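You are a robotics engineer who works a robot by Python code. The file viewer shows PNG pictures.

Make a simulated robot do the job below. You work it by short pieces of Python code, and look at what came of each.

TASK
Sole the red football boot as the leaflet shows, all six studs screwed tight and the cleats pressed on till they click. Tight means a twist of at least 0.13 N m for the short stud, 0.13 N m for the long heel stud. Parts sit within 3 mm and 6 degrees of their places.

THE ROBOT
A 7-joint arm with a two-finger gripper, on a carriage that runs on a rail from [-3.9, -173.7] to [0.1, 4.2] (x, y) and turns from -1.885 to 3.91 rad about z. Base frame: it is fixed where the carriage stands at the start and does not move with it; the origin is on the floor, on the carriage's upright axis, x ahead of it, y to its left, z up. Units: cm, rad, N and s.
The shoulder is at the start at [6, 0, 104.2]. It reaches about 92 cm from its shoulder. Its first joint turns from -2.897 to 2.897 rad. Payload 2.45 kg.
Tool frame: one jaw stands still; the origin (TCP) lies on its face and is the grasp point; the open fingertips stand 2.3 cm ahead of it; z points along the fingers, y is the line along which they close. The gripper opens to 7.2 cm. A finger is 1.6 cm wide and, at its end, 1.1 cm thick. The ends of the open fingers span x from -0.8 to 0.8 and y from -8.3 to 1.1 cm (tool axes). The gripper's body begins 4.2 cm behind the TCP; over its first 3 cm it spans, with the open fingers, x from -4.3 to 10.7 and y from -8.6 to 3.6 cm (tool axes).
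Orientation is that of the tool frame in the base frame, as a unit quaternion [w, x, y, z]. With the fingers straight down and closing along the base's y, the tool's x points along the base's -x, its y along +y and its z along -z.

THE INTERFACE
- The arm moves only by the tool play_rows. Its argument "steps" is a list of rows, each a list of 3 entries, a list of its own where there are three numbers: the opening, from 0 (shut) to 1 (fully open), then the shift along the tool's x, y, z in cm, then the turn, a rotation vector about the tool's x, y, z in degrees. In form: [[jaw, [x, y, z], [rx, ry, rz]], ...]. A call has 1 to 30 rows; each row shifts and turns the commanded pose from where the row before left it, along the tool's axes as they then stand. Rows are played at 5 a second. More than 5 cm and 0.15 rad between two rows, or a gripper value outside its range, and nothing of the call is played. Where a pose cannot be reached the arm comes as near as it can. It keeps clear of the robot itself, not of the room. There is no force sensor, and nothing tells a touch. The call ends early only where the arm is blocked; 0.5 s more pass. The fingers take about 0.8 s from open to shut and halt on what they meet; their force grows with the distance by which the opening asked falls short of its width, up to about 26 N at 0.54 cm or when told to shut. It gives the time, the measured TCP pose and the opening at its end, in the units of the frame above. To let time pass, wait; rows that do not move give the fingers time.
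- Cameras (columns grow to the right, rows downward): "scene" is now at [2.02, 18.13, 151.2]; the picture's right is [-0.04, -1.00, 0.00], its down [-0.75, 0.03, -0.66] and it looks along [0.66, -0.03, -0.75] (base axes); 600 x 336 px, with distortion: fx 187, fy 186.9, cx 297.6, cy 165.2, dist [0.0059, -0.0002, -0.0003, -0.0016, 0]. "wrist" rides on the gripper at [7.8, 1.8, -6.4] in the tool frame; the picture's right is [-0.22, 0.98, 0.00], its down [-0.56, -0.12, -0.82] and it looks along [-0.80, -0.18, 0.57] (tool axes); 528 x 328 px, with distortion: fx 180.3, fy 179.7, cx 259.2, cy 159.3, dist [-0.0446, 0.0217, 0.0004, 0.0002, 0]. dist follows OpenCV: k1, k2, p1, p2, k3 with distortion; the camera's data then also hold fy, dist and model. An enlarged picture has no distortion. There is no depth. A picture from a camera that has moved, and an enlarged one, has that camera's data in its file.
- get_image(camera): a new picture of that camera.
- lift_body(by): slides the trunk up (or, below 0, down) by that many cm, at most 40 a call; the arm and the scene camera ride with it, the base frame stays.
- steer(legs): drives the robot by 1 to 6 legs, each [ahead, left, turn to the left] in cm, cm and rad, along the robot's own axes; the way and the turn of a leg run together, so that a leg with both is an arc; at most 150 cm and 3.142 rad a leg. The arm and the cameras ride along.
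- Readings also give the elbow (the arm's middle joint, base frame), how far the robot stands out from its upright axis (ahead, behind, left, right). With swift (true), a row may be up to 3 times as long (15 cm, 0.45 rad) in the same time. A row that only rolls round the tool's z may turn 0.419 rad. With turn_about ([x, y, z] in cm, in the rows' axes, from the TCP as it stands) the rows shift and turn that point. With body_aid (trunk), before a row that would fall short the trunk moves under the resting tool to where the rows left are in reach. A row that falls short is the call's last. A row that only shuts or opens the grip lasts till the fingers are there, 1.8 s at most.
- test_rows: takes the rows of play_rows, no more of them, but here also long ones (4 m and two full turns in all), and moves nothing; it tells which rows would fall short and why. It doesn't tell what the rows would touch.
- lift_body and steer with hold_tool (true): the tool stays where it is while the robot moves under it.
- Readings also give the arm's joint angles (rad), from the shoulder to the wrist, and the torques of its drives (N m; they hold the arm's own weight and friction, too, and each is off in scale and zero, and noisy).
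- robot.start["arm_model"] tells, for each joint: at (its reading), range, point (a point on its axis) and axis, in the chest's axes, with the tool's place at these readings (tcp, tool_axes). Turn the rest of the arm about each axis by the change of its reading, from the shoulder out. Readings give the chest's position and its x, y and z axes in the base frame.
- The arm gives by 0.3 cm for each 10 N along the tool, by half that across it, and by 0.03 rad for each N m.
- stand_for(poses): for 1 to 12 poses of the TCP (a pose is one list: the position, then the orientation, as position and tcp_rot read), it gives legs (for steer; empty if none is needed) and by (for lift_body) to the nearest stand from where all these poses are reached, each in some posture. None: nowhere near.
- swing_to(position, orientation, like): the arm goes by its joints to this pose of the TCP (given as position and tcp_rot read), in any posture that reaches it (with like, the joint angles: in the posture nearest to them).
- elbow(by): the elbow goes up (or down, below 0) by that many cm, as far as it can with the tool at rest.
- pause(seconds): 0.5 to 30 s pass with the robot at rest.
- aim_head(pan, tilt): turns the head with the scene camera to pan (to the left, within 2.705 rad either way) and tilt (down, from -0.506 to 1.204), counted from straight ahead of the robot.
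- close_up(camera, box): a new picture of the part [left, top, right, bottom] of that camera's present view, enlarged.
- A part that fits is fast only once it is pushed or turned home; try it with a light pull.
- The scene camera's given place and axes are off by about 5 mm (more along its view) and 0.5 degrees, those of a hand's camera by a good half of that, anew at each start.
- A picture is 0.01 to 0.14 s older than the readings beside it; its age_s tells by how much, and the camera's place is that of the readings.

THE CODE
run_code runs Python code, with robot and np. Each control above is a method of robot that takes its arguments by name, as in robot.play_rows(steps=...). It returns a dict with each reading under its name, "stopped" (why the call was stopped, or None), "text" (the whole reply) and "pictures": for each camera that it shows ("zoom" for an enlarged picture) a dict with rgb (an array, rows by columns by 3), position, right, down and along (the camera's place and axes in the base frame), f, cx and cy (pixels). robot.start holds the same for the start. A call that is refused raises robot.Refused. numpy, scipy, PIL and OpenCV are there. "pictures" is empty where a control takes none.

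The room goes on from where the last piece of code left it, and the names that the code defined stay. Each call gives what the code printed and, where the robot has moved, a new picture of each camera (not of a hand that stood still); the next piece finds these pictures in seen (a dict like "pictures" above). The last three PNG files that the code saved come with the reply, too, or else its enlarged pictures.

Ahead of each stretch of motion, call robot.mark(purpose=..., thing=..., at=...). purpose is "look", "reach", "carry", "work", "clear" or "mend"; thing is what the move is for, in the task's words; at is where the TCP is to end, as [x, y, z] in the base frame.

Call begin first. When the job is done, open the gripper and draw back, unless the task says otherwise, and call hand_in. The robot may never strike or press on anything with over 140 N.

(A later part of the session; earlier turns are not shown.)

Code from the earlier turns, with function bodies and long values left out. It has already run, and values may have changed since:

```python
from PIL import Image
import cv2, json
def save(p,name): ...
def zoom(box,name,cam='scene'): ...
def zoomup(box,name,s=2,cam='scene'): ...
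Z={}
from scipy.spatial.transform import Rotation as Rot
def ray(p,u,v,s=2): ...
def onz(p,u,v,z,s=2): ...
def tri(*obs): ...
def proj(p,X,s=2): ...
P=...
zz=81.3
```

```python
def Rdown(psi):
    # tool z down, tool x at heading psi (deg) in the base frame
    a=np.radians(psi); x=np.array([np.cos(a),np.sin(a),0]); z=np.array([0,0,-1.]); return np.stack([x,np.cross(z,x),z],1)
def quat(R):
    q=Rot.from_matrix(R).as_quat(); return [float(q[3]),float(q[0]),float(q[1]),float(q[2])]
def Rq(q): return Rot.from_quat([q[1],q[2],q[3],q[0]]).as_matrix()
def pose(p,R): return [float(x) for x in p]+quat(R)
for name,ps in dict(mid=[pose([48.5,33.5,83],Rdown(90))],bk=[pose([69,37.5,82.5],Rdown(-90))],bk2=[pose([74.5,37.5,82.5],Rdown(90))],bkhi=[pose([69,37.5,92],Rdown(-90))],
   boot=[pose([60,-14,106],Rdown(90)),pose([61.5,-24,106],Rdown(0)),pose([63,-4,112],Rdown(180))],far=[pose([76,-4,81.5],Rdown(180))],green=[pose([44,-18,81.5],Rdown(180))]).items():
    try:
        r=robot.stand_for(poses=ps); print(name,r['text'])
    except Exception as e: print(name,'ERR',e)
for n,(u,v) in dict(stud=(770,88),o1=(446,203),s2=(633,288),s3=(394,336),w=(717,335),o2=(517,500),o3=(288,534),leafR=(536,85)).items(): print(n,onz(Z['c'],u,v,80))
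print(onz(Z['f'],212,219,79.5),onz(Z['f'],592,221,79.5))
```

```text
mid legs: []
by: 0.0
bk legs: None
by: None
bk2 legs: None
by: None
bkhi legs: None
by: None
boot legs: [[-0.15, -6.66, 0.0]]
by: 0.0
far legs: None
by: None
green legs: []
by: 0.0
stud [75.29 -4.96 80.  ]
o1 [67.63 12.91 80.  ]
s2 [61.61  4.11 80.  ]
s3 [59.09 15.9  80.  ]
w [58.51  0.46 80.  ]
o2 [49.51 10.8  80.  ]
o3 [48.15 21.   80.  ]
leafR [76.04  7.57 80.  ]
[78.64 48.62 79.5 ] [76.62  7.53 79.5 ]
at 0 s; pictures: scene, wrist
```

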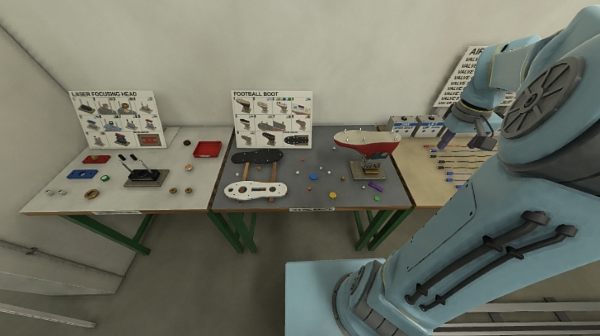

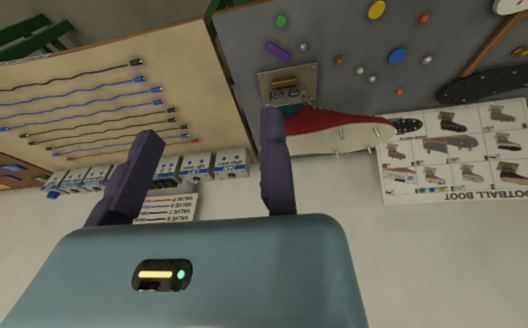

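```python
from scipy.optimize import least_squares
AM=robot.start['arm_model']
def fk(q):
    T=np.eye(4)
    for i in range(7):
        Ri=Rot.from_rotvec(np.array(AM['axis'][i])/np.linalg.norm(AM['axis'][i])*(q[i]-AM['at'][i])).as_matrix();pi=np.array(AM['point'][i])
        Ti=np.eye(4);Ti[:3,:3]=Ri;Ti[:3,3]=pi-Ri@pi;T=T@Ti
        if i==2: el=T[:3,:3]@np.array(AM['point'][3])+T[:3,3]
    return T[:3,:3]@np.array(AM['tcp'])+T[:3,3],T[:3,:3]@np.array(AM['tool_axes']).T,el
for q4 in [0.035,0.1,0.2,0.3,0.4,0.5,0.6,0.8,1.0]:
    q=np.array(AM['at']);q[3]=q4;p,R,_=fk(q);print(q4,np.linalg.norm(p-18.16*R[:,2]-[6,0,0]))
S=dict(p=np.array(robot.start['position']),R=Rq(robot.start['tcp_rot']))
def row_to(p0,R0,p1,R1,j):
    return [float(j),[float(x) for x in R0.T@(np.array(p1)-p0)],[float(x) for x in np.degrees(Rot.from_matrix(R0.T@R1).as_rotvec())]]
def test(wps,j=1):
    p0,R0=S['p'],S['R'];rows=[]
    for p,R in wps: rows.append(row_to(p0,R0,p,R,j));p0,R0=np.array(p,float),R
    r=robot.test_rows(steps=rows);print(r['text']);return r
test([([50,0,112],Rdown(90)),([48.5,33.5,95],Rdown(90)),([48.5,33.5,83],Rdown(90))])
test([([60,-14,110],Rdown(90)),([60,-14,104],Rdown(90))])
test([([61.5,-24,110],Rdown(90)),([61.5,-24,105],Rdown(0))])
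test([([60,10,110],Rdown(180)),([70,0,90],Rdown(180)),([76,-4,81.5],Rdown(180))])
test([([60,10,110],Rdown(180)),([65,35,90],Rdown(240)),([69,37.5,82.5],Rdown(270))])
```

```text
0.035 73.11400963773825
0.1 73.28370479448738
0.2 73.39546767737649
0.3 73.32603326813918
0.4 73.07558153394048
0.5 72.64476182465818
0.6 72.03469189166746
0.8 70.28360386803318
1.0 67.84055068564264
every row is in reach
every row is in reach
every row is in reach
every row is in reach
every row is in reach
at 0 s; pictures: scene, wrist
```

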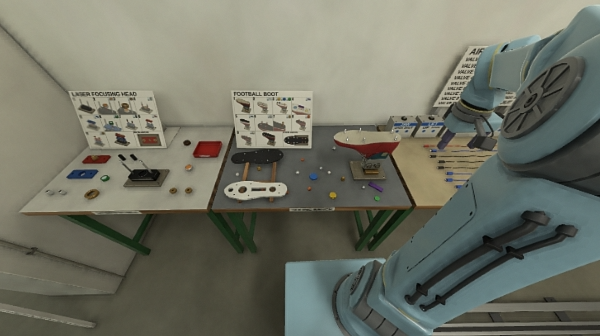

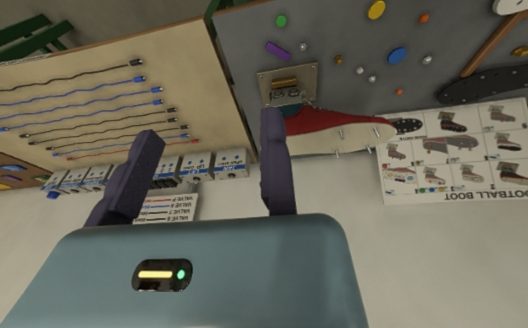

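```python
from scipy.spatial.transform import Slerp
S=dict(p=np.array(robot.start['position']),R=Rdown(180),j=1.0)   # commanded pose
LOG=[]
def brief(r):
    R=Rq(r['tcp_rot']); e=np.degrees(Rot.from_matrix(R@S['R'].T).as_rotvec())
    print('t',r['t'],'pos',r['position'],'err',np.array(r['position'])-S['p'],'rerr',e,'w',r['width'],'stop',r['stopped'])
    print('  q',r['joint angles'],'tq',r['joint torques'],'chest',r['chest position'])
def play(rows,**k):
    r=robot.play_rows(steps=rows,**k); LOG.append(r); S['r']=r; return r
def path(wps,v=4.0,w=0.13,ease=True):
    # wps: list of (p,R,jaw); gives poses at 5 Hz along a corner-rounded line
    P=[S['p']]+[np.array(a[0],float) for a in wps];Rs=[S['R']]+[a[1] for a in wps];J=[S['j']]+[a[2] for a in wps]
    L=[max(np.linalg.norm(P[i+1]-P[i])/v,Rot.from_matrix(Rs[i].T@Rs[i+1]).magnitude()/w,1e-3) for i in range(len(wps))]
    c=np.concatenate([[0],np.cumsum(L)]);T=c[-1]
    n=max(1,int(np.ceil(T+(1.0 if ease and T>1.5 else 0))))
    wt=np.ones(n)
    if ease and n>2: wt[0]=wt[-1]=0.5
    t=np.cumsum(wt)/wt.sum()*T; t[-1]=T; t=np.minimum(t,T)
    sl=Slerp(c,Rot.from_matrix(np.array(Rs)))
    return [(np.array([np.interp(x,c,[p[k] for p in P]) for k in range(3)]),sl(x).as_matrix(),float(np.interp(x,c,J))) for x in t]
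def run(ps,quiet=False,**k):
    r=None
    while ps:
        ch,ps=ps[:30],ps[30:];p0,R0=S['p'],S['R'];rows=[]
        for p,R,j in ch: rows.append(row_to(p0,R0,p,R,j));p0,R0=p,R
        r=play(rows,**k);S.update(p=p0,R=R0,j=ch[-1][2])
        if r['stopped']: print('STOPPED',r['text']);break
    if not quiet: brief(r)
    return r
def go(wps,v=4.0,w=0.13,ease=True,**k): return run(path(wps,v,w,ease),**k)
robot.mark(purpose='reach',thing='white midsole',at=[48.5,33.5,83])
r=go([([52,0,111],Rdown(90),0.8)])
print(r['text']); print(r['pictures'].keys())
```

```text
t 3.3 pos [51.77, 0.07, 111.05] err [-0.23  0.07  0.05] rerr [0. 0. 0.] w 5.69 stop None
  q [0.094, 0.305, 0.12, 1.782, -0.386, 1.243, 1.269] tq [-1.76, -15.67, 1.1, -6.71, -0.05, 0.05, 0.04] chest [-0.08, 0.05, 104.21]
t: 3.3
position: [51.77, 0.07, 111.05]
tcp_rot: [0.0, 0.707, 0.707, 0.0]
width: 5.69
joint angles: [0.094, 0.305, 0.12, 1.782, -0.386, 1.243, 1.269]
joint torques: [-1.76, -15.67, 1.1, -6.71, -0.05, 0.05, 0.04]
elbow: [21.73, -1.21, 141.81]
joints allow a turn about the tool's z of: [1.92, -4.712]
trunk travel left (down, up): [-52.5, 6.5]
robot x, y, heading: [-0.03, -0.19, 0.0]
stands out: [57.4, 22.8, 25.5, 195.0]
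chest position: [-0.08, 0.05, 104.21]
chest axes: [[1.0, 0.0, 0.0002], [0.0, 1.0, 0.0001], [-0.0002, -0.0001, 1.0]]
head pan, tilt: [-0.042, 0.853]
dict_keys([])
at 3 s; pictures: scene, wrist
```

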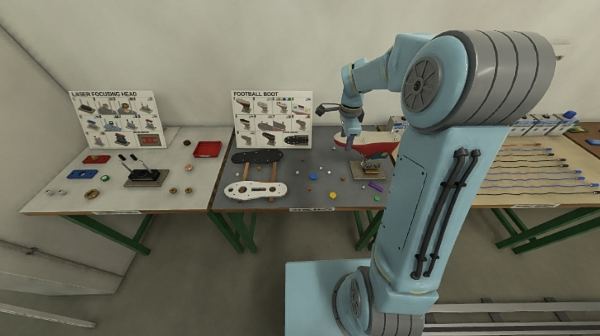

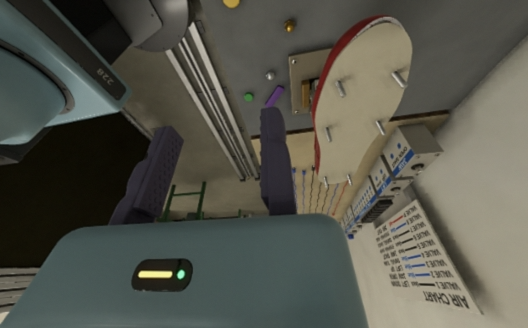

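```python
def zoomup(box,name,s=2,cam='scene',pr=False):
    r=robot.close_up(camera=cam,box=box); p=r['pictures']['zoom']
    im=Image.fromarray(np.asarray(p['rgb']).astype(np.uint8)); im=im.resize((im.width*s,im.height*s),Image.LANCZOS); im.save(name)
    p['cam']=cam; p['tcp']=np.array(S['r']['position']); p['q']=S['r']['tcp_rot']; p['cmd']=(S['p'].copy(),S['R'].copy()); p['w']=S['r']['width']; p['ja']=S['r']['joint angles']
    if pr: print(name,p['rgb'].shape,p['f'],p['cx'],p['cy'])
    return p
Z['x1']=zoomup([315,60,425,140],'x1.png',cam='wrist')
Z['x2']=zoomup([300,130,400,195],'x2.png',cam='wrist')
Z['x3']=zoomup([215,0,385,120],'x3.png',cam='wrist')
p=Z['x1'];print({a:b for a,b in p.items() if a!='rgb'})
print(Rdown(90).T@(p['position']-p['tcp']),Rdown(90).T@np.array([p['right'],p['down'],p['along']]).T)
w=seen['wrist'];print(w['position'],w['right'])
```

```text
{'position': array([ 53.81,   8.02, 117.45]), 'right': array([ 0.98, -0.22,  0.  ]), 'down': array([-0.13, -0.56,  0.82]), 'along': array([-0.18, -0.8 , -0.58]), 'f': 717.1, 'cx': -184.8, 'cy': 405.6, 'age_s': 0.015, 'cam': 'wrist', 'tcp': array([ 51.77,   0.07, 111.05]), 'q': [0.0, 0.707, 0.707, 0.0], 'cmd': (array([ 52.,   0., 111.]), array([[ 0.,  1.,  0.],
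       [ 1., -0.,  0.],
       [ 0.,  0., -1.]])), 'w': 5.69, 'ja': [0.094, 0.305, 0.12, 1.782, -0.386, 1.243, 1.269]}
[ 7.95  2.04 -6.4 ] [[-0.22 -0.56 -0.8 ]
 [ 0.98 -0.13 -0.18]
 [-0.   -0.82  0.58]]
[ 53.81   8.02 117.45] [ 0.98 -0.22  0.  ]
at 3 s; pictures: x1.png, x2.png, x3.png
```

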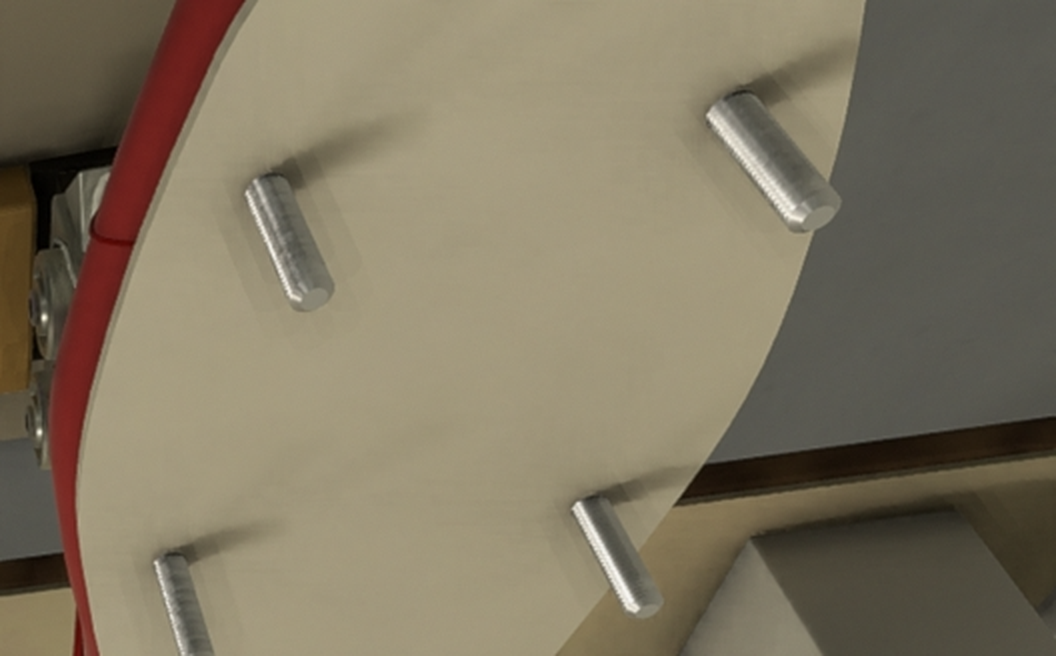

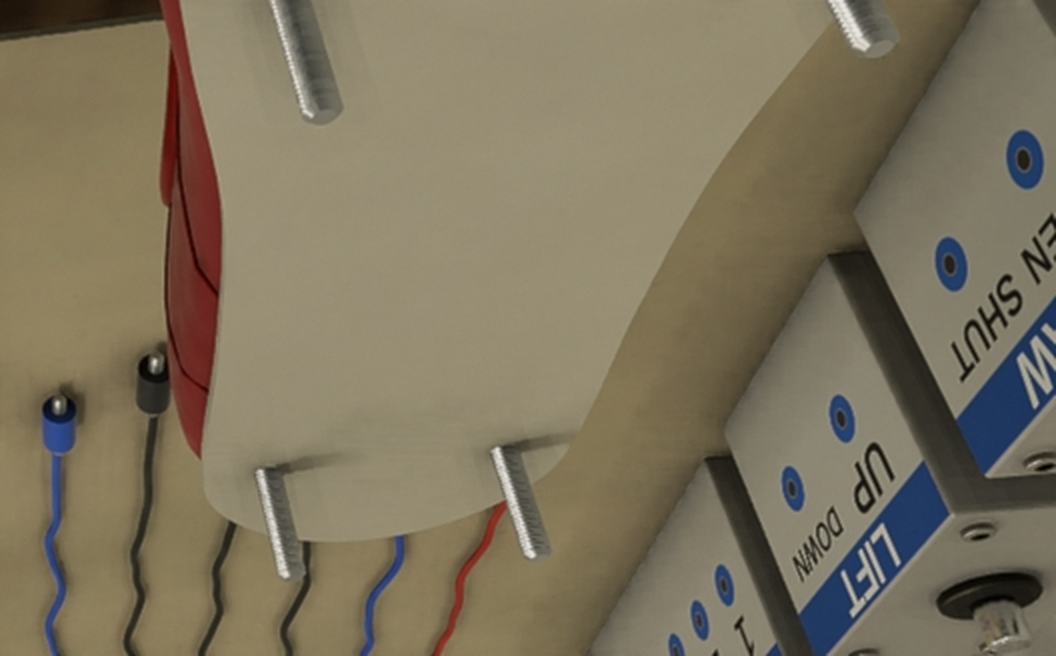

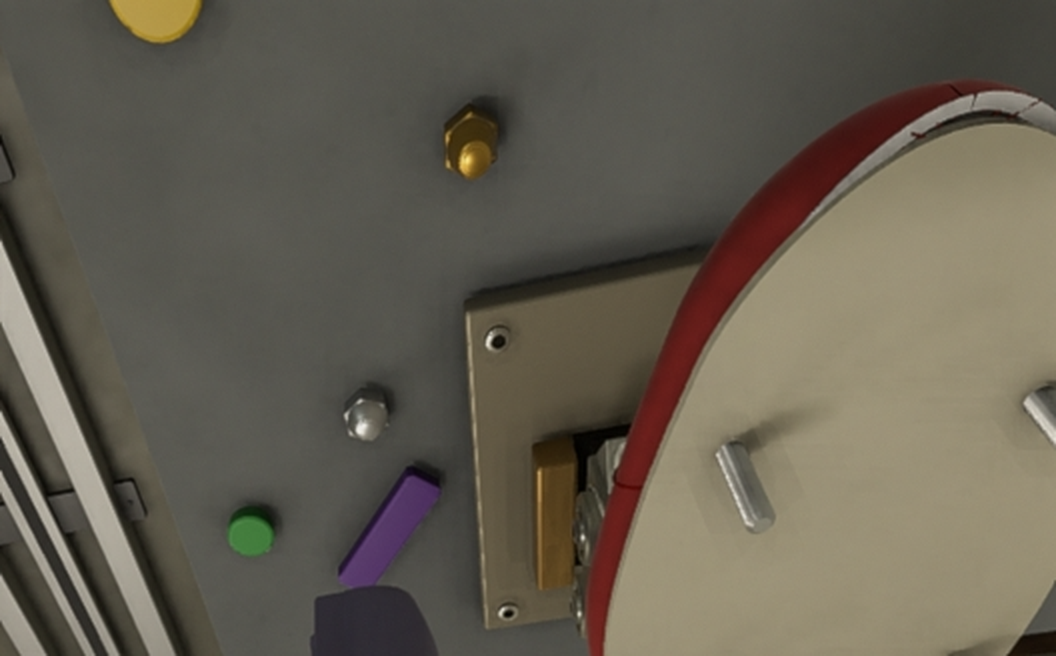

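```python
Z['x4']=zoomup([135,95,305,200],'x4.png',cam='wrist')
Z['x5']=zoomup([325,120,385,160],'x5.png')
Z['x6']=zoomup([245,98,305,135],'x6.png',cam='wrist')
def fkbase(r):
    p,R,_=fk(r['joint angles']);C=np.array(r['chest axes']).T;return np.array(r['chest position'])+C@p,C@R
print(fkbase(S['r']),fkbase(robot.start))
```

```text
(array([ 51.79,   0.08, 111.04]), array([[ 0.,  1.,  0.],
       [ 1., -0., -0.],
       [-0.,  0., -1.]])) (array([ 37.04, -21.83, 119.2 ]), array([[-1., -0., -0.],
       [-0.,  1.,  0.],
       [ 0.,  0., -1.]]))
at 3 s; pictures: x4.png, x5.png, x6.png
```

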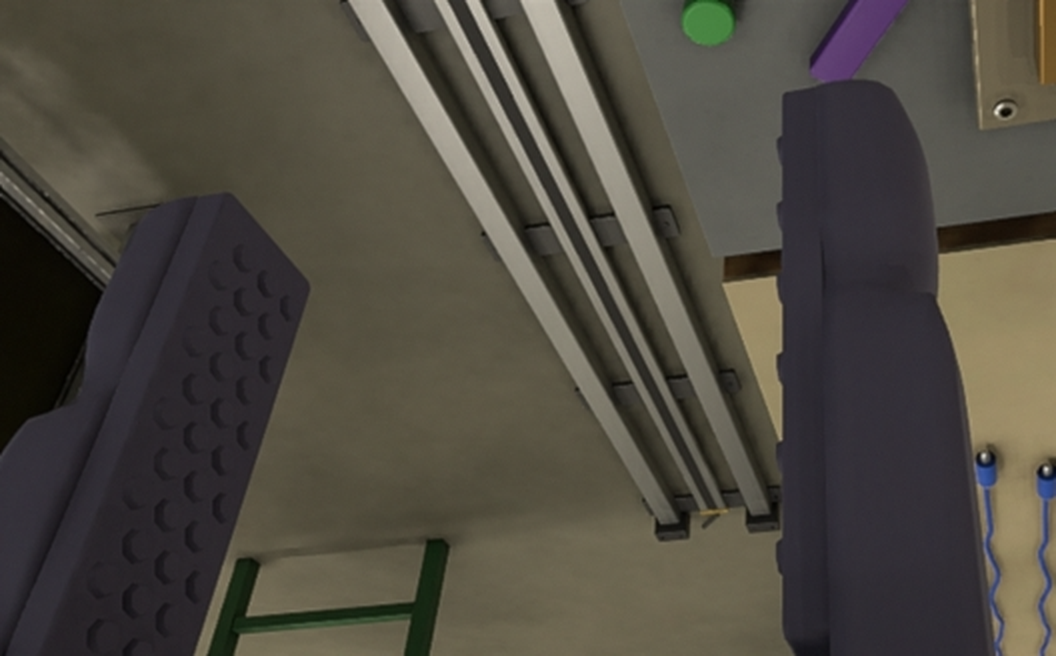

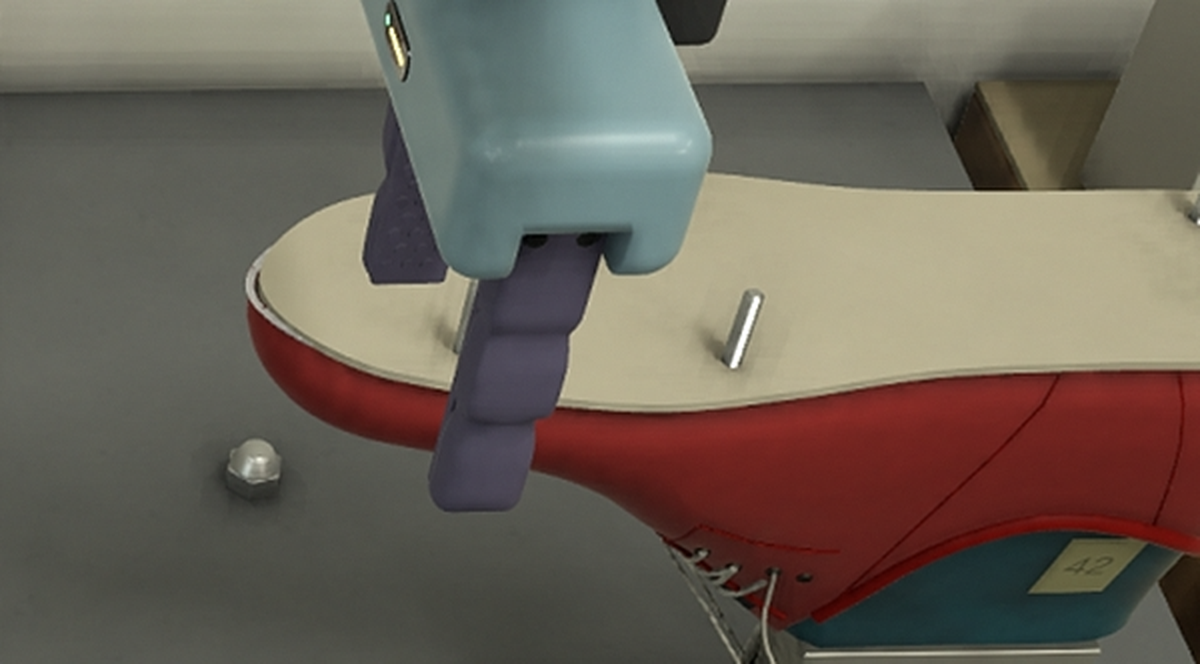

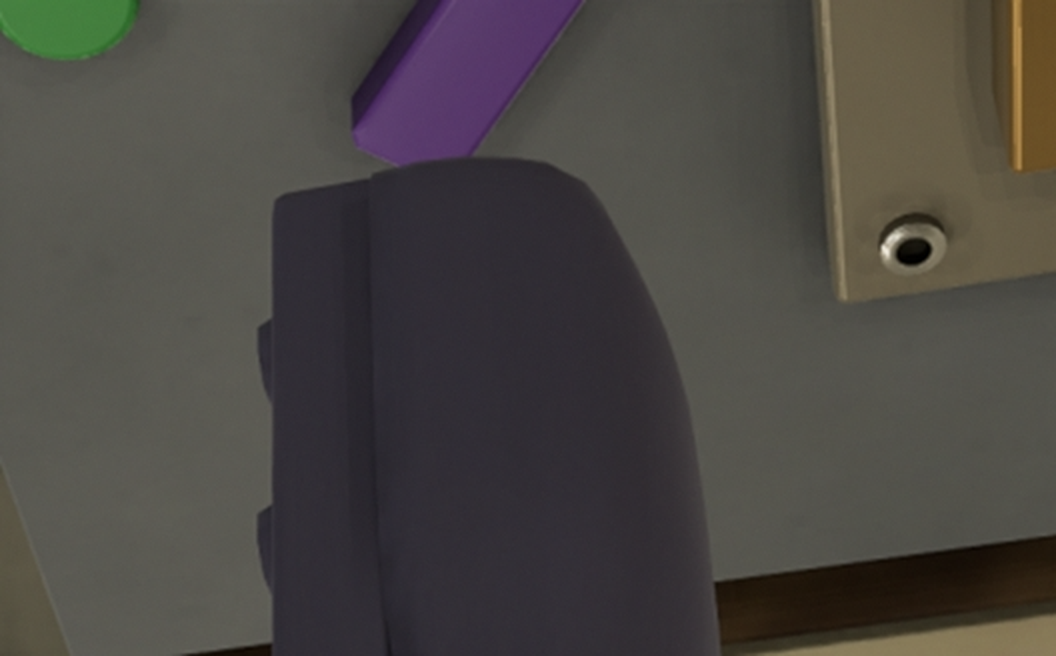

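```python
np.set_printoptions(precision=3,suppress=True,linewidth=150)
p0=robot.start['pictures']['wrist']
for p,r in ((p0,robot.start),(Z['x1'],S['r'])):
    pf,Rf=fkbase(r);Rc=np.array([p['right'],p['down'],p['along']]).T
    print(Rf.T@(p['position']-pf));print(np.array2string(Rf.T@Rc,precision=4))
Rc0=fkbase(S['r'])[1].T@np.array([Z['x1']['right'],Z['x1']['down'],Z['x1']['along']]).T
def tcam(p,t=(7.8,1.8,-6.4),Rc=None):
    Rc=Rc0 if Rc is None else Rc
    return dict(position=np.array(t),right=Rc[:,0],down=Rc[:,1],along=Rc[:,2],f=p['f'],cx=p['cx'],cy=p['cy'])
c=tcam(Z['x4']);print(proj(c,[[.8,-5.69,2.3],[-.8,-5.69,2.3],[.8,0,2.3]]))
for uv in [(231,194),(310,286),(784,93)]: print(onz(c,*uv,2.3))
c=tcam(dict(f=333.1,cx=376.1,cy=134.9))
for uv in [(350,157),(403,210),(758,82)]: print(onz(c,*uv,2.3))
```

```text
[ 7.578  1.689 -6.355]
[[-0.217  -0.56   -0.7995]
 [ 0.9762 -0.1239 -0.1782]
 [ 0.0008 -0.8193  0.5735]]
[ 7.94   2.012 -6.419]
[[-0.2174 -0.5617 -0.7983]
 [ 0.9761 -0.1263 -0.1771]
 [-0.0013 -0.8177  0.5757]]
[[238.499 196.763]
 [319.343 291.707]
 [749.29  105.231]]
[ 0.854 -5.744  2.3  ]
[-0.683 -5.742  2.3  ]
[0.872 0.368 2.3  ]
[ 0.853 -7.266  2.3  ]
[-0.672 -7.27   2.3  ]
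[0.885 0.359 2.3  ]
at 3 s; pictures: none, as the robot has not moved
```

```python
print(Z['x5']['position'],Z['x5']['along'],Z['a']['position'],Z['a']['along'])
r=go([([49,30,99],Rdown(90),0.66),([48.8,33.3,90],Rdown(90),0.62)])
def chk():
    r=S['r'];p=robot.close_up(camera='wrist',box=[0,0,528,328])['pictures']['zoom']
    pf,Rf=fkbase(r);Rc=np.array([p['right'],p['down'],p['along']]).T
    print('fk',pf,'cam in tool',Rf.T@(p['position']-pf),'drot',np.degrees(Rot.from_matrix(Rf.T@Rc@Rc0.T).as_rotvec()))
chk()
```

```text
[  2.    18.12 151.2 ] [ 0.657 -0.027 -0.753] [  2.02  18.13 151.2 ] [ 0.657 -0.027 -0.754]
t 6.2 pos [49.0, 33.35, 90.02] err [0.2  0.05 0.02] rerr [-0.243 -0.243 -0.162] w 4.47 stop None
  q [-0.552, 0.77, 0.164, 1.691, -0.394, 0.806, 2.176] tq [-0.76, -23.95, 2.27, -5.38, -0.05, 0.08, 0.03] chest [-0.19, -0.1, 104.13]
fk [48.759 33.277 90.013] cam in tool [ 7.964  2.071 -6.376] drot [ 0.184 -0.201  0.098]
at 6 s; pictures: scene, wrist, 046_zoom.png
```

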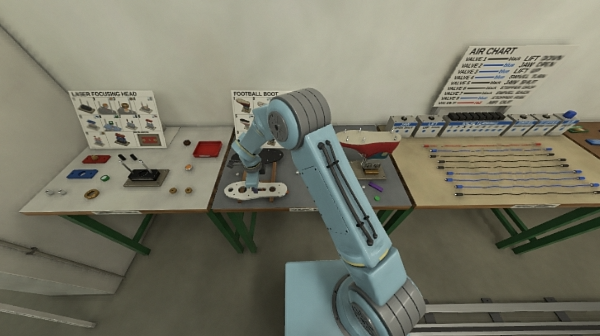

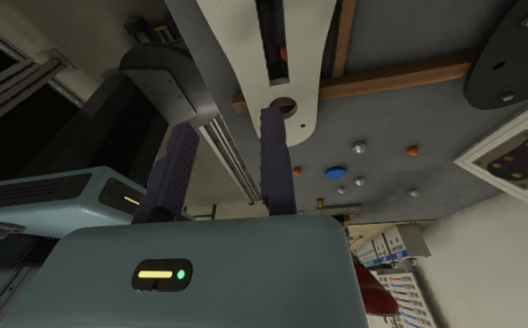

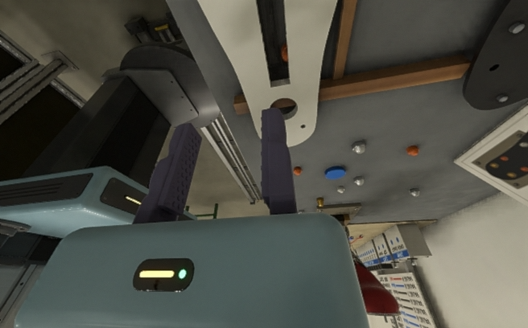

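```python
Z['y1']=zoomup([190,0,400,150],'y1.png',cam='wrist')
Z['y2']=zoomup([280,125,440,225],'y2.png',cam='wrist')
Z['y3']=zoomup([400,0,528,130],'y3.png',cam='wrist')
```

```text
at 6 s; pictures: y1.png, y2.png, y3.png
```

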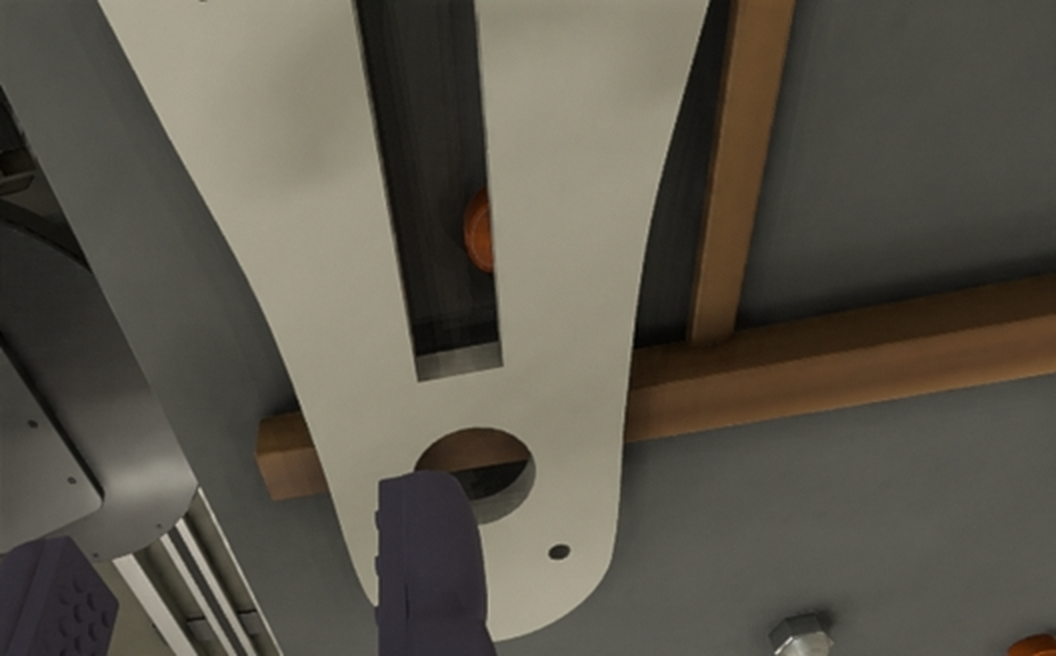

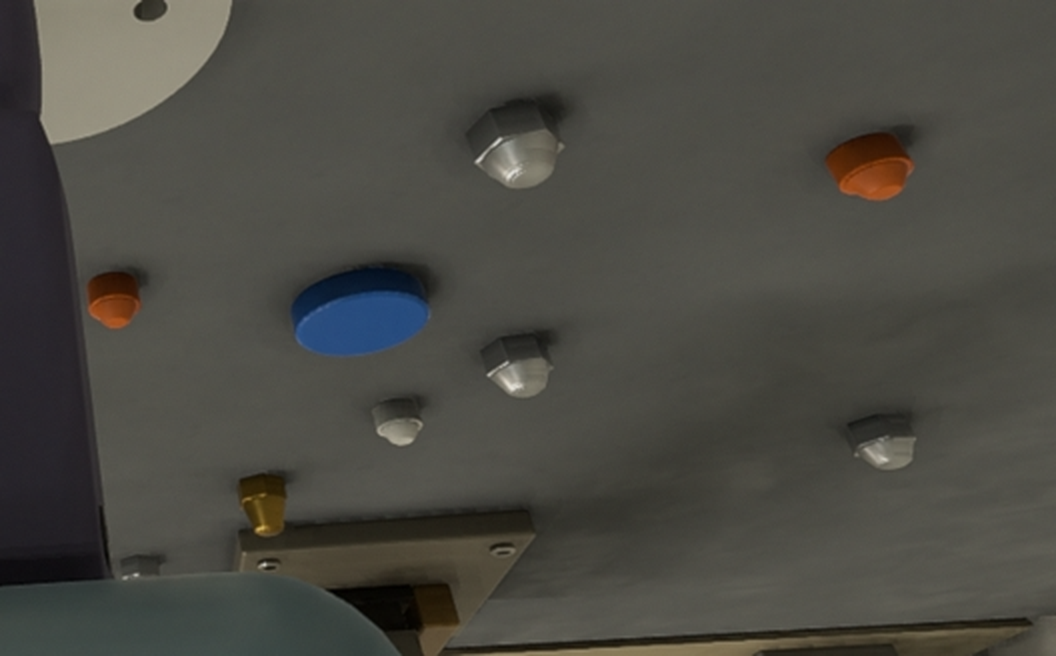

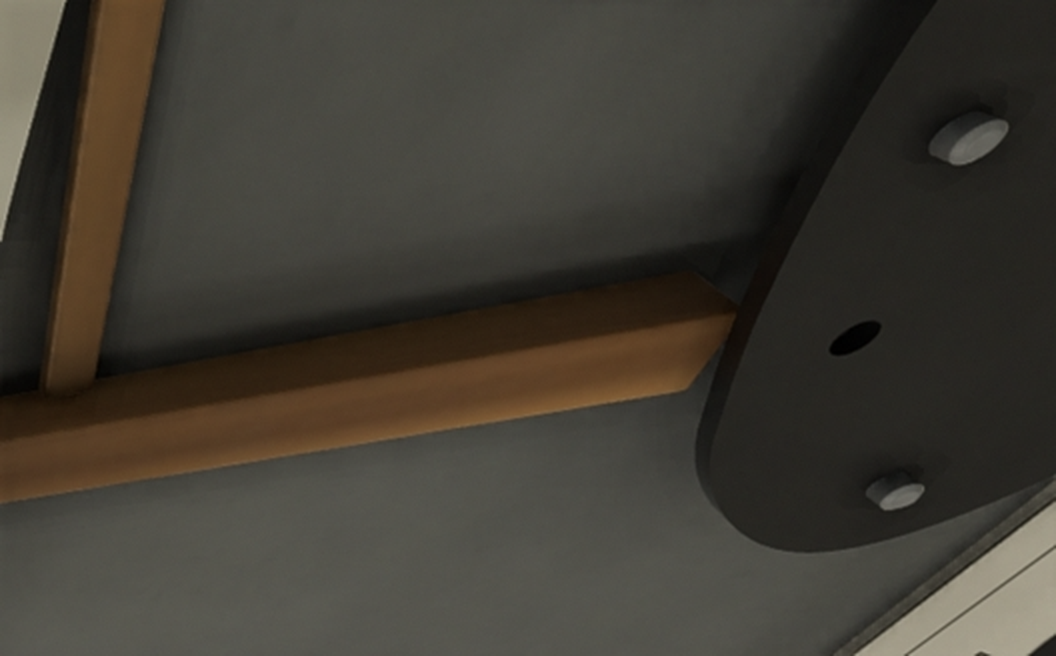

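```python
CH=np.array([-0.09,0.0,104.19])
VIEWS={}
def toolest(r,pic):
    # mean of independent noisy readings of the tool pose
    pf,Rf,_=fk(r['joint angles']);pf=pf+CH
    Rc=np.array([pic['right'],pic['down'],pic['along']]).T;Rk=Rc@Rc0.T
    pk=np.array(pic['position'])-Rf@np.array([7.8,1.8,-6.4])
    Rm=Rot.from_matrix(np.array([Rf,Rk,Rq(r['tcp_rot'])])).mean(weights=[2,1,1]).as_matrix()
    return (2*pf+pk+np.array(r['position']))/4,Rm
VIEWS['w0']=toolest(robot.start,Z['w1']);VIEWS['w1']=toolest(LOG[0],Z['x1']);VIEWS['w2']=toolest(LOG[1],Z['y1'])
for k in 'abcdef': Z[k]['view']='s'
Z['x5']['view']='s'
for k in ['w1','w2','w3']: Z[k]['view']='w0'
for k in ['x1','x2','x3','x4','x6']: Z[k]['view']='w1'
for k in ['y1','y2','y3']: Z[k]['view']='w2'
OBS=[]
def ob(n,*a):
    for k,u,v in a: OBS.append((n,k,u,v))
ob('TN',('d',310,258),('w1',780,450),('x1',313,298))
ob('TF',('d',274,133),('w1',730,544),('x1',819,216))
ob('MN',('d',560,267),('w1',569,465),('x2',322,114))
ob('MF',('d',504,119),('w1',538,571),('x1',647,609),('x2',877,48))
ob('HN',('d',1048,235),('x2',291,577))
ob('HF',('d',993,137),('x2',540,555))
ob('sc1',('e',473,233),('w1',397,51),('x3',497,340),('y2',268,566))
ob('sc2',('e',859,228),('w1',98,107),('x3',507,612),('x6',913,249))
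ob('sc3',('e',418,30),('w1',389,230),('y2',503,551))
ob('green',('e',766,527),('w2',167,113),('x3',251,535))
ob('yellow',('e',154,483),('w2',669,52))
ob('blue',('c',558,368),('w2',776,296),('y2',362,323))
ob('gold1',('e',298,239),('w2',472,327),('x3',473,165),('y2',267,529))
ob('gold2',('b',590,411),('w3',964,266))
ob('bkpeg0',('b',960,191),('w3',647,443),('y3',903,495))
ob('bkh6',('b',852,273),('w3',729,389),('y3',855,338))
ob('bkh5',('b',861,143),('w3',675,467))
ob('bkh4',('b',642,300),('w3',861,355))
ob('bkpeg1',('b',745,292),('w3',807,365),('y3',978,142))
ob('whHF',('a',941,211),('w3',923,52),('y1',559,552))
ob('slot2',('a',738,246),('y1',503,366));ob('slot3',('a',733,299),('y1',418,381))
FING=[('x4',231,194,1,5.69),('x4',310,286,-1,5.69),('x4',784,93,0,0),('y1',67,538,1,4.47),('y1',119,604,-1,4.47)]
SC=Z['a']
def rv(x): return Rot.from_rotvec(x).as_matrix()
CAL={}
def camof(k,cal=None):
    cal=cal or CAL;p=Z[k] if isinstance(k,str) else k
    if p['view']=='s':
        R=rv(cal['sr'])@np.array([SC['right'],SC['down'],SC['along']]).T;t=np.array(SC['position'])+cal['st']
    else:
        tp,tR=VIEWS[p['view']];d=cal['v'].get(p['view'],np.zeros(6));tp=tp+d[:3];tR=rv(d[3:])@tR
        R=tR@cal['Rc'];t=tp+tR@cal['tc']
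    return dict(position=t,right=R[:,0],down=R[:,1],along=R[:,2],f=p['f'],cx=p['cx'],cy=p['cy'])
def toolcam(k,cal=None):
    cal=cal or CAL;p=Z[k] if isinstance(k,str) else k;return tcam(p,cal['tc'],cal['Rc'])
def BA(pr=True):
    global CAL,PT
    names=sorted({o[0] for o in OBS});vs=sorted({Z[o[1]]['view'] for o in OBS}-{'s'})
    def un(x):
        return dict(st=x[0:3],sr=x[3:6],tc=np.array([7.8,1.8,-6.4])+x[6:9],Rc=rv(x[9:12])@Rc0,gap=x[12],hw=x[13],v={v:x[14+6*i:20+6*i] for i,v in enumerate(vs)}),dict(zip(names,x[14+6*len(vs):].reshape(-1,3)))
    x0=np.zeros(14+6*len(vs));x0[12]=.2;x0[13]=.76
    c0,_=un(np.concatenate([x0,np.zeros(3*len(names))]))
    x0=np.concatenate([x0]+[tri(*[(camof(k,c0),u,v) for m,k,u,v in OBS if m==n])[0] for n in names])
    def res(x):
        c,pt=un(x);cams={k:camof(k,c) for k in {o[1] for o in OBS}}
        r=[(proj(cams[k],pt[n])-[u,v])/1.5 for n,k,u,v in OBS]
        for k,u,v,sx,w in FING:
            X=[sx*c['hw'],-w-c['gap'],2.3] if sx else [c['hw'],c['gap'],2.3]
            r.append((proj(toolcam(k,c),X)-[u,v])/5)
        r+=[x[0:3]/.5,x[3:6]/.008,x[6:9]/.25,x[9:12]/.005,[(x[12]-.2)/.2,(x[13]-.76)/.05]]+[c['v'][v]/[.06,.06,.06,.0012,.0012,.0012] for v in vs]
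        for grp,sg in PLANES:
            zs=np.array([pt[n][2] for n in grp]);r.append((zs-zs.mean())/sg)
        return np.concatenate(r)
    s=least_squares(res,x0,loss='soft_l1',f_scale=2,x_scale='jac');CAL,PT=un(s.x)
    cov=np.linalg.inv(s.jac.T@s.jac);sd=np.sqrt(np.diag(cov))
    if pr:
        print('scene',CAL['st'],np.degrees(CAL['sr']),'wrist',CAL['tc'],'+-',sd[6:9],np.degrees(s.x[9:12]),'+-',np.degrees(sd[9:12]),'gap',CAL['gap'],CAL['hw'])
        for v in vs: print(v,CAL['v'][v][:3],np.degrees(CAL['v'][v][3:]))
        rr=res(s.x)
        for n in names: print(n,PT[n],[ (o[1],*np.round(rr[2*i:2*i+2]*1.5,1).tolist()) for i,o in enumerate(OBS) if o[0]==n])
        print('fing',rr[2*len(OBS):2*len(OBS)+2*len(FING)]*5)
PLANES=[(['TN','TF','MN','MF','HN','HF'],.03),(['sc1','sc2','sc3'],.02),(['green','yellow','blue'],.03),(['gold1','gold2'],.03),(['whHF','slot2','slot3'],.03)]
BA()
```

```text
scene [-0.101  0.112  0.533] [ 0.149 -0.071  0.041] wrist [ 7.542  1.607 -6.124] +- [0.082 0.065 0.097] [ 0.273 -0.311  0.333] +- [0.082 0.091 0.131] gap 0.14561056558841864 0.7580818993703073
w0 [ 0.024 -0.023  0.015] [ 0.001 -0.018 -0.03 ]
w1 [-0.029  0.059  0.004] [0.002 0.001 0.011]
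w2 [ 0.007 -0.033 -0.027] [0.    0.015 0.003]
HF [ 63.012 -24.039 102.781] [('d', -0.5, -0.2), ('x2', -0.1, 0.7)]
HN [ 58.75  -23.91  102.804] [('d', 0.1, 1.0), ('x2', 0.4, -0.1)]
MF [ 64.343 -10.731 102.791] [('d', 0.3, 0.9), ('w1', 0.4, 1.7), ('x1', -1.0, 1.4), ('x2', 0.8, -1.1)]
MN [ 58.097 -10.55  102.791] [('d', -0.5, -0.3), ('w1', -0.3, 0.0), ('x2', -0.1, 0.1)]
TF [ 64.024  -4.181 102.797] [('d', -0.3, 0.4), ('w1', -0.3, 0.8), ('x1', -0.1, -0.1)]
TN [ 58.781  -4.047 102.799] [('d', -0.0, -1.3), ('w1', -0.6, -0.8), ('x1', -0.3, -0.3)]
bkh4 [68.801 34.564 79.809] [('b', -0.0, -0.5), ('w3', -0.2, -0.9)]
bkh5 [74.324 27.972 80.837] [('b', -0.0, -0.3), ('w3', -0.1, -0.6)]
bkh6 [69.14  28.071 80.371] [('b', 0.3, -0.7), ('w3', 0.2, -0.7), ('y3', -0.1, -0.2)]
bkpeg0 [71.625 24.779 81.254] [('b', -0.8, 0.1), ('w3', -0.4, 1.1), ('y3', -0.2, 0.1)]
bkpeg1 [68.37  31.316 80.459] [('b', -0.6, 0.1), ('w3', -0.3, 0.4), ('y3', -0.0, 0.1)]
blue [58.097  8.4   78.928] [('c', -0.7, 0.3), ('w2', -0.9, -0.4), ('y2', 0.1, -0.1)]
gold1 [55.829 -5.825 80.061] [('e', 2.6, 1.2), ('w2', -0.1, 1.2), ('x3', -0.2, -2.6), ('y2', 0.1, 0.8)]
gold2 [64.078 35.654 80.06 ] [('b', 0.1, 1.0), ('w3', 0.5, 2.0)]
green [ 44.494 -18.915  78.91 ] [('e', 0.0, -0.8), ('w2', 0.8, -0.6), ('x3', -0.1, 1.2)]
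sc1 [ 56.302 -12.139  79.492] [('e', 0.3, 0.2), ('w1', 1.2, -1.0), ('x3', 0.7, 1.0), ('y2', 0.6, -0.4)]
sc2 [ 55.957 -25.772  79.49 ] [('e', 0.5, -0.2), ('w1', 0.5, 0.3), ('x3', 1.3, 2.1), ('x6', -0.5, -0.7)]
sc3 [ 65.939 -12.425  79.492] [('e', -0.2, -0.2), ('w1', -0.2, 0.2), ('y2', -0.4, -0.3)]
slot2 [51.154 30.856 80.664] [('a', 0.3, -0.1), ('y1', -0.2, -0.3)]
slot3 [49.286 30.899 80.656] [('a', -0.6, 0.1), ('y1', 0.2, 0.5)]
whHF [52.179 24.863 80.664] [('a', 0.4, -0.6), ('w3', -0.1, -1.4), ('y1', 0.4, -0.3)]
yellow [46.945  0.626 78.922] [('e', -0.2, 0.1), ('w2', -0.3, -0.0)]
fing [ 0.265 -0.226  1.686  0.055  1.337  0.035  0.476 -0.433 -1.511  0.257]
at 6 s; pictures: none, as the robot has not moved
```

```python
def vert(k,X,u,v):
    # height at which the vertical through X meets the ray
    o,d=ray(camof(k),u,v);t=(np.array(X[:2])-o[:2])@d[:2]/(d[:2]@d[:2]);return o[2]+t*d[2]
zz=80.66
W={n:onz(camof('a'),u,v,zz) for n,(u,v) in dict(toe=(96,298),heel=(1061,268),TF=(283,206),TN=(246,354),MF=(502,189),MN=(469,366),HF=(941,211),HN=(934,330),
  s1=(512,250),s2=(738,246),s3=(733,299),s4=(504,302),g=(193,281),b=(378,278),y=(836,272)).items()}
for n in W: print(n,W[n])
print('thick',zz-vert('y1',PT['slot3'],414,358),zz-vert('y1',PT['slot2'],499,342),zz-vert('a',W['s2'],737,265))
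c=camof('y1')
print('near edge',[onz(c,u,v,zz)[:2] for u,v in [(98,0),(150,97),(205,200),(252,293),(303,412),(340,530)]])
print('far edge',[onz(c,u,v,zz)[:2] for u,v in [(709,0),(679,120),(647,250),(632,350),(622,470)]])
print('slot near',[onz(c,u,v,zz)[:2] for u,v in [(354,0),(386,190),(418,381)]],'far',[onz(c,u,v,zz)[:2] for u,v in [(479,0),(491,190),(503,366)]])
print('pin base',vert('x1',PT['TN'],267,188),vert('x1',PT['TF'],731,110),vert('x1',PT['MF'],590,506),vert('d',PT['MN'],540,331))
print('table',vert('e',onz(camof('e'),153,516,78.92),153,534), vert('y2',onz(camof('y2'),362,292,78.92),360,267))
def fit2(A,B):
    A=np.array(A)[:,:2];B=np.array(B)[:,:2];a=A-A.mean(0);b=B-B.mean(0)
    th=np.arctan2((a[:,0]*b[:,1]-a[:,1]*b[:,0]).sum(),(a*b).sum());R=np.array([[np.cos(th),-np.sin(th)],[np.sin(th),np.cos(th)]])
    t=B.mean(0)-R@A.mean(0);return th,R,t,(A@R.T+t-B)
H6=['TN','TF','MN','MF','HN','HF']
th,R2,t2,e=fit2([W[n] for n in H6],[PT[n] for n in H6]);print(np.degrees(th),t2,e)
```

```text
toe [50.108 49.525 80.66 ]
heel [49.957 21.287 80.66 ]
TF [53.179 44.619 80.66 ]
TN [47.989 44.782 80.66 ]
MF [53.526 38.123 80.66 ]
MN [47.31  38.299 80.66 ]
HF [52.154 24.872 80.66 ]
HN [47.961 24.975 80.66 ]
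s1 [51.289 37.552 80.66 ]
s2 [51.146 30.863 80.66 ]
s3 [49.28  30.878 80.66 ]
s4 [49.46  37.563 80.66 ]
g [50.586 46.8   80.66 ]
b [50.46  41.374 80.66 ]
y [50.098 27.912 80.66 ]
thick 0.9279890421774581 0.9210552879206233 0.9340182875163663
near edge [array([45.669, 38.36 ]), array([45.881, 37.052]), array([46.146, 35.394]), array([46.384, 33.595]), array([46.562, 30.741]), array([46.443, 27.032])]
far edge [array([54.784, 36.236]), array([54.48 , 34.717]), array([54.076, 32.647]), array([53.885, 30.591]), array([53.783, 27.361])]
slot near [array([49.486, 37.47 ]), array([49.406, 34.803]), array([49.286, 30.914])] far [array([51.351, 37.036]), array([51.259, 34.37 ]), array([51.158, 30.847])]
pin base 100.6070873827047 100.62883542564272 100.61987623501363 100.5500320476619
table 77.88335393805507 78.11131233890266
0.030422843914347436 [ 10.834 -48.882] [[ 0.018 -0.026]
 [-0.035 -0.053]
 [ 0.026 -0.007]
 [-0.003  0.001]
 [ 0.032  0.029]
 [-0.038  0.057]]
at 6 s; pictures: none, as the robot has not moved
```

```python
def newview(name):
    r=S['r'];p=robot.close_up(camera='wrist',box=[0,0,528,328])['pictures']['zoom']
    VIEWS[name]=toolest(r,p);S['view']=name
    print(name,'tool',VIEWS[name][0],'-cmd',VIEWS[name][0]-S['p'],'rot-cmd',np.degrees(Rot.from_matrix(VIEWS[name][1]@S['R'].T).as_rotvec()))
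def wz(key,box,s=2):
    Z[key]=zoomup(box,key+'.png',cam='wrist',s=s);Z[key]['view']=S['view'];return Z[key]
def sz(key,box,s=2):
    Z[key]=zoomup(box,key+'.png',s=s);Z[key]['view']='s';return Z[key]
print(VIEWS['w1'][0]-Z['x1']['cmd'][0],VIEWS['w2'][0]-Z['y1']['cmd'][0])
Rm=Rdown(88.5)
r=go([([49.55,34,85],Rm,0.62),([49.55,34,83.4],Rm,0.62)],v=3)
newview('w3')
wz('z1',[150,0,400,165])
```

```text
[-0.167  0.086  0.029] [0.136 0.085 0.035]
t 7.5 pos [49.64, 33.9, 83.47] err [ 0.09 -0.1   0.07] rerr [-0.246 -0.24   0.041] w 4.47 stop None
  q [-0.578, 0.904, 0.127, 1.656, -0.363, 0.688, 2.232] tq [-0.95, -25.21, 2.13, -4.36, -0.06, 0.02, 0.03] chest [-0.19, -0.09, 104.13]
w3 tool [49.628 33.917 83.4  ] -cmd [ 0.078 -0.083 -0.   ] rot-cmd [-0.191 -0.173 -0.04 ]
at 8 s; pictures: scene, wrist, z1.png
```

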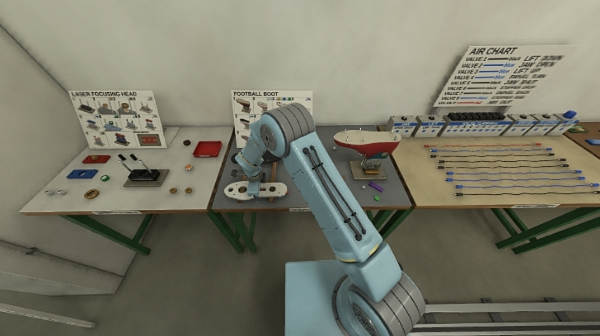

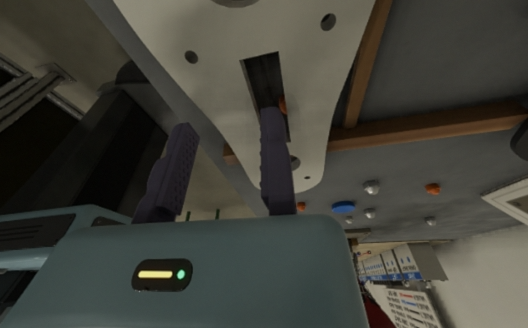

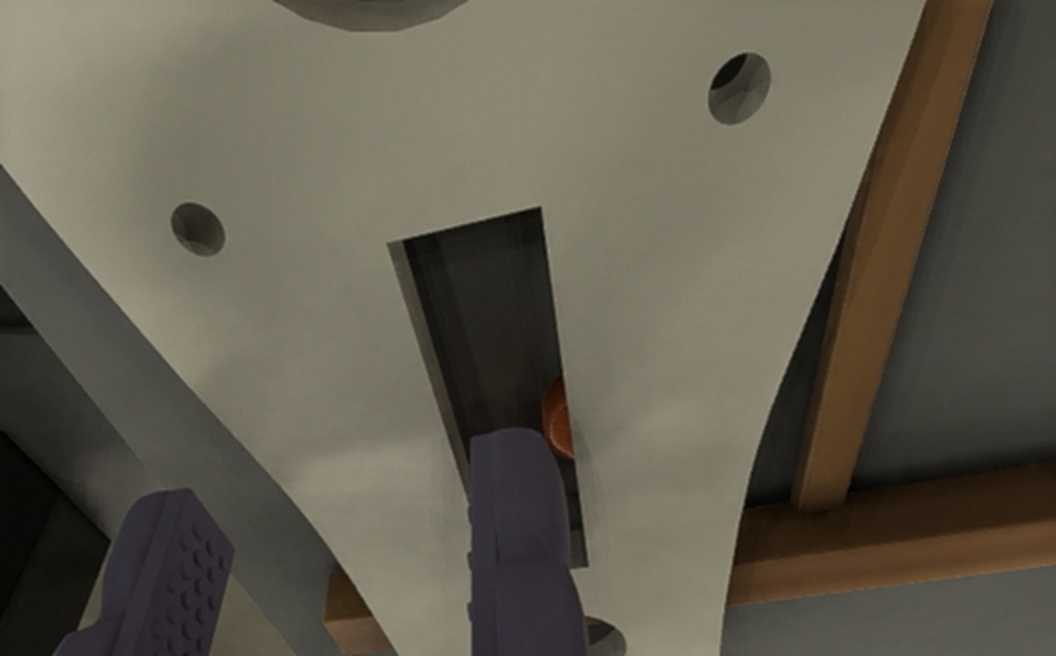

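```python
wz('z2',[270,140,350,200])
ob('slot1',('a',512,250),('z1',541,207));ob('slot4',('a',504,302),('z1',387,243));ob('slot2',('z1',588,567))
ob('whMF',('a',502,189),('z1',739,88));ob('whMN',('a',469,366),('z1',198,229))
PLANES[-1]=(['whHF','slot2','slot3','slot1','slot4','whMF','whMN'],.02)
BA(False)
print(CAL['tc'],CAL['gap'],CAL['v']['w3'])
def tool(v=None):
    v=v or S['view'];tp,tR=VIEWS[v];d=CAL['v'].get(v,np.zeros(6));return tp+d[:3],rv(d[3:])@tR
tp,tR=tool()
for n in PLANES[-1][0]: print(n,PT[n],tR.T@(PT[n]-tp))
c=camof('z1');zz=PT['whMF'][2]
print('hole dia',np.linalg.norm(onz(c,709,95,zz)-onz(c,770,80,zz)),'pin dia',np.linalg.norm(onz(camof('x1'),245,192,100.6)-onz(camof('x1'),289,182,100.6)))
```

```text
[ 7.528  1.598 -6.107] 0.139255759172231 [ 0.009  0.028 -0.031  0.    -0.     0.   ]
whHF [52.163 24.826 80.696] [-9.039  2.761  2.71 ]
slot2 [51.135 30.811 80.698] [-3.084  1.573  2.685]
slot3 [49.271 30.858 80.692] [-3.087 -0.291  2.686]
slot1 [51.309 37.471 80.697] [3.579 1.568 2.666]
slot4 [49.433 37.527 80.696] [ 3.584 -0.309  2.661]
whMF [53.49  38.089 80.695] [4.255 3.731 2.672]
whMN [47.294 38.249 80.696] [ 4.248 -2.466  2.651]
hole dia 0.6040150266977623 pin dia 0.5150164663306315
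at 8 s; pictures: z2.png
```

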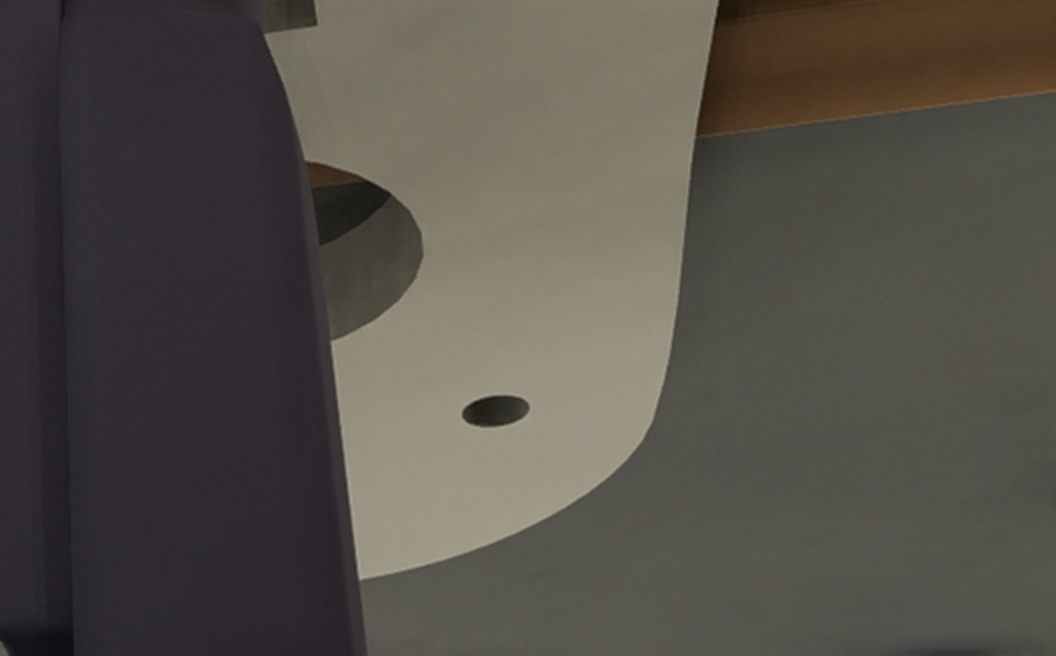

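```python
ob('whHF',('z2',496,411))
def rel(d=(0,0,0),j=None,R=None,base=False):
    d=np.array(d,float);return (S['p']+(d if base else S['R']@d),S['R'] if R is None else R,S['j'] if j is None else j)
def grip(j,n=1,**k): return run([(S['p'],S['R'],j)]*n,**k)
a=rel((0,-0.17,1.17),0.52)
go([a],v=0.6,ease=False)
grip(0.0)
newview('w4');wz('g1',[150,0,400,165]);wz('g2',[270,140,350,200])
```

```text
t 8.3 pos [49.47, 33.9, 82.2] err [ 0.09  -0.104 -0.03 ] rerr [-0.246 -0.24   0.041] w 3.75 stop None
  q [-0.565, 0.925, 0.15, 1.658, -0.4, 0.667, 2.274] tq [-1.36, -25.59, 2.08, -4.61, 0.01, -0.01, 0.06] chest [-0.17, -0.09, 104.16]
t 9.0 pos [49.46, 33.9, 82.22] err [ 0.08  -0.104 -0.01 ] rerr [-0.246 -0.24   0.041] w 3.02 stop None
  q [-0.565, 0.925, 0.15, 1.658, -0.4, 0.667, 2.274] tq [-1.05, -24.95, 2.17, -4.4, -0.04, 0.08, 0.03] chest [-0.18, -0.09, 104.16]
w4 tool [49.453 33.95  82.23 ] -cmd [ 0.073 -0.054 -0.   ] rot-cmd [-0.189 -0.188 -0.005]
at 9 s; pictures: scene, wrist, g1.png, g2.png
```

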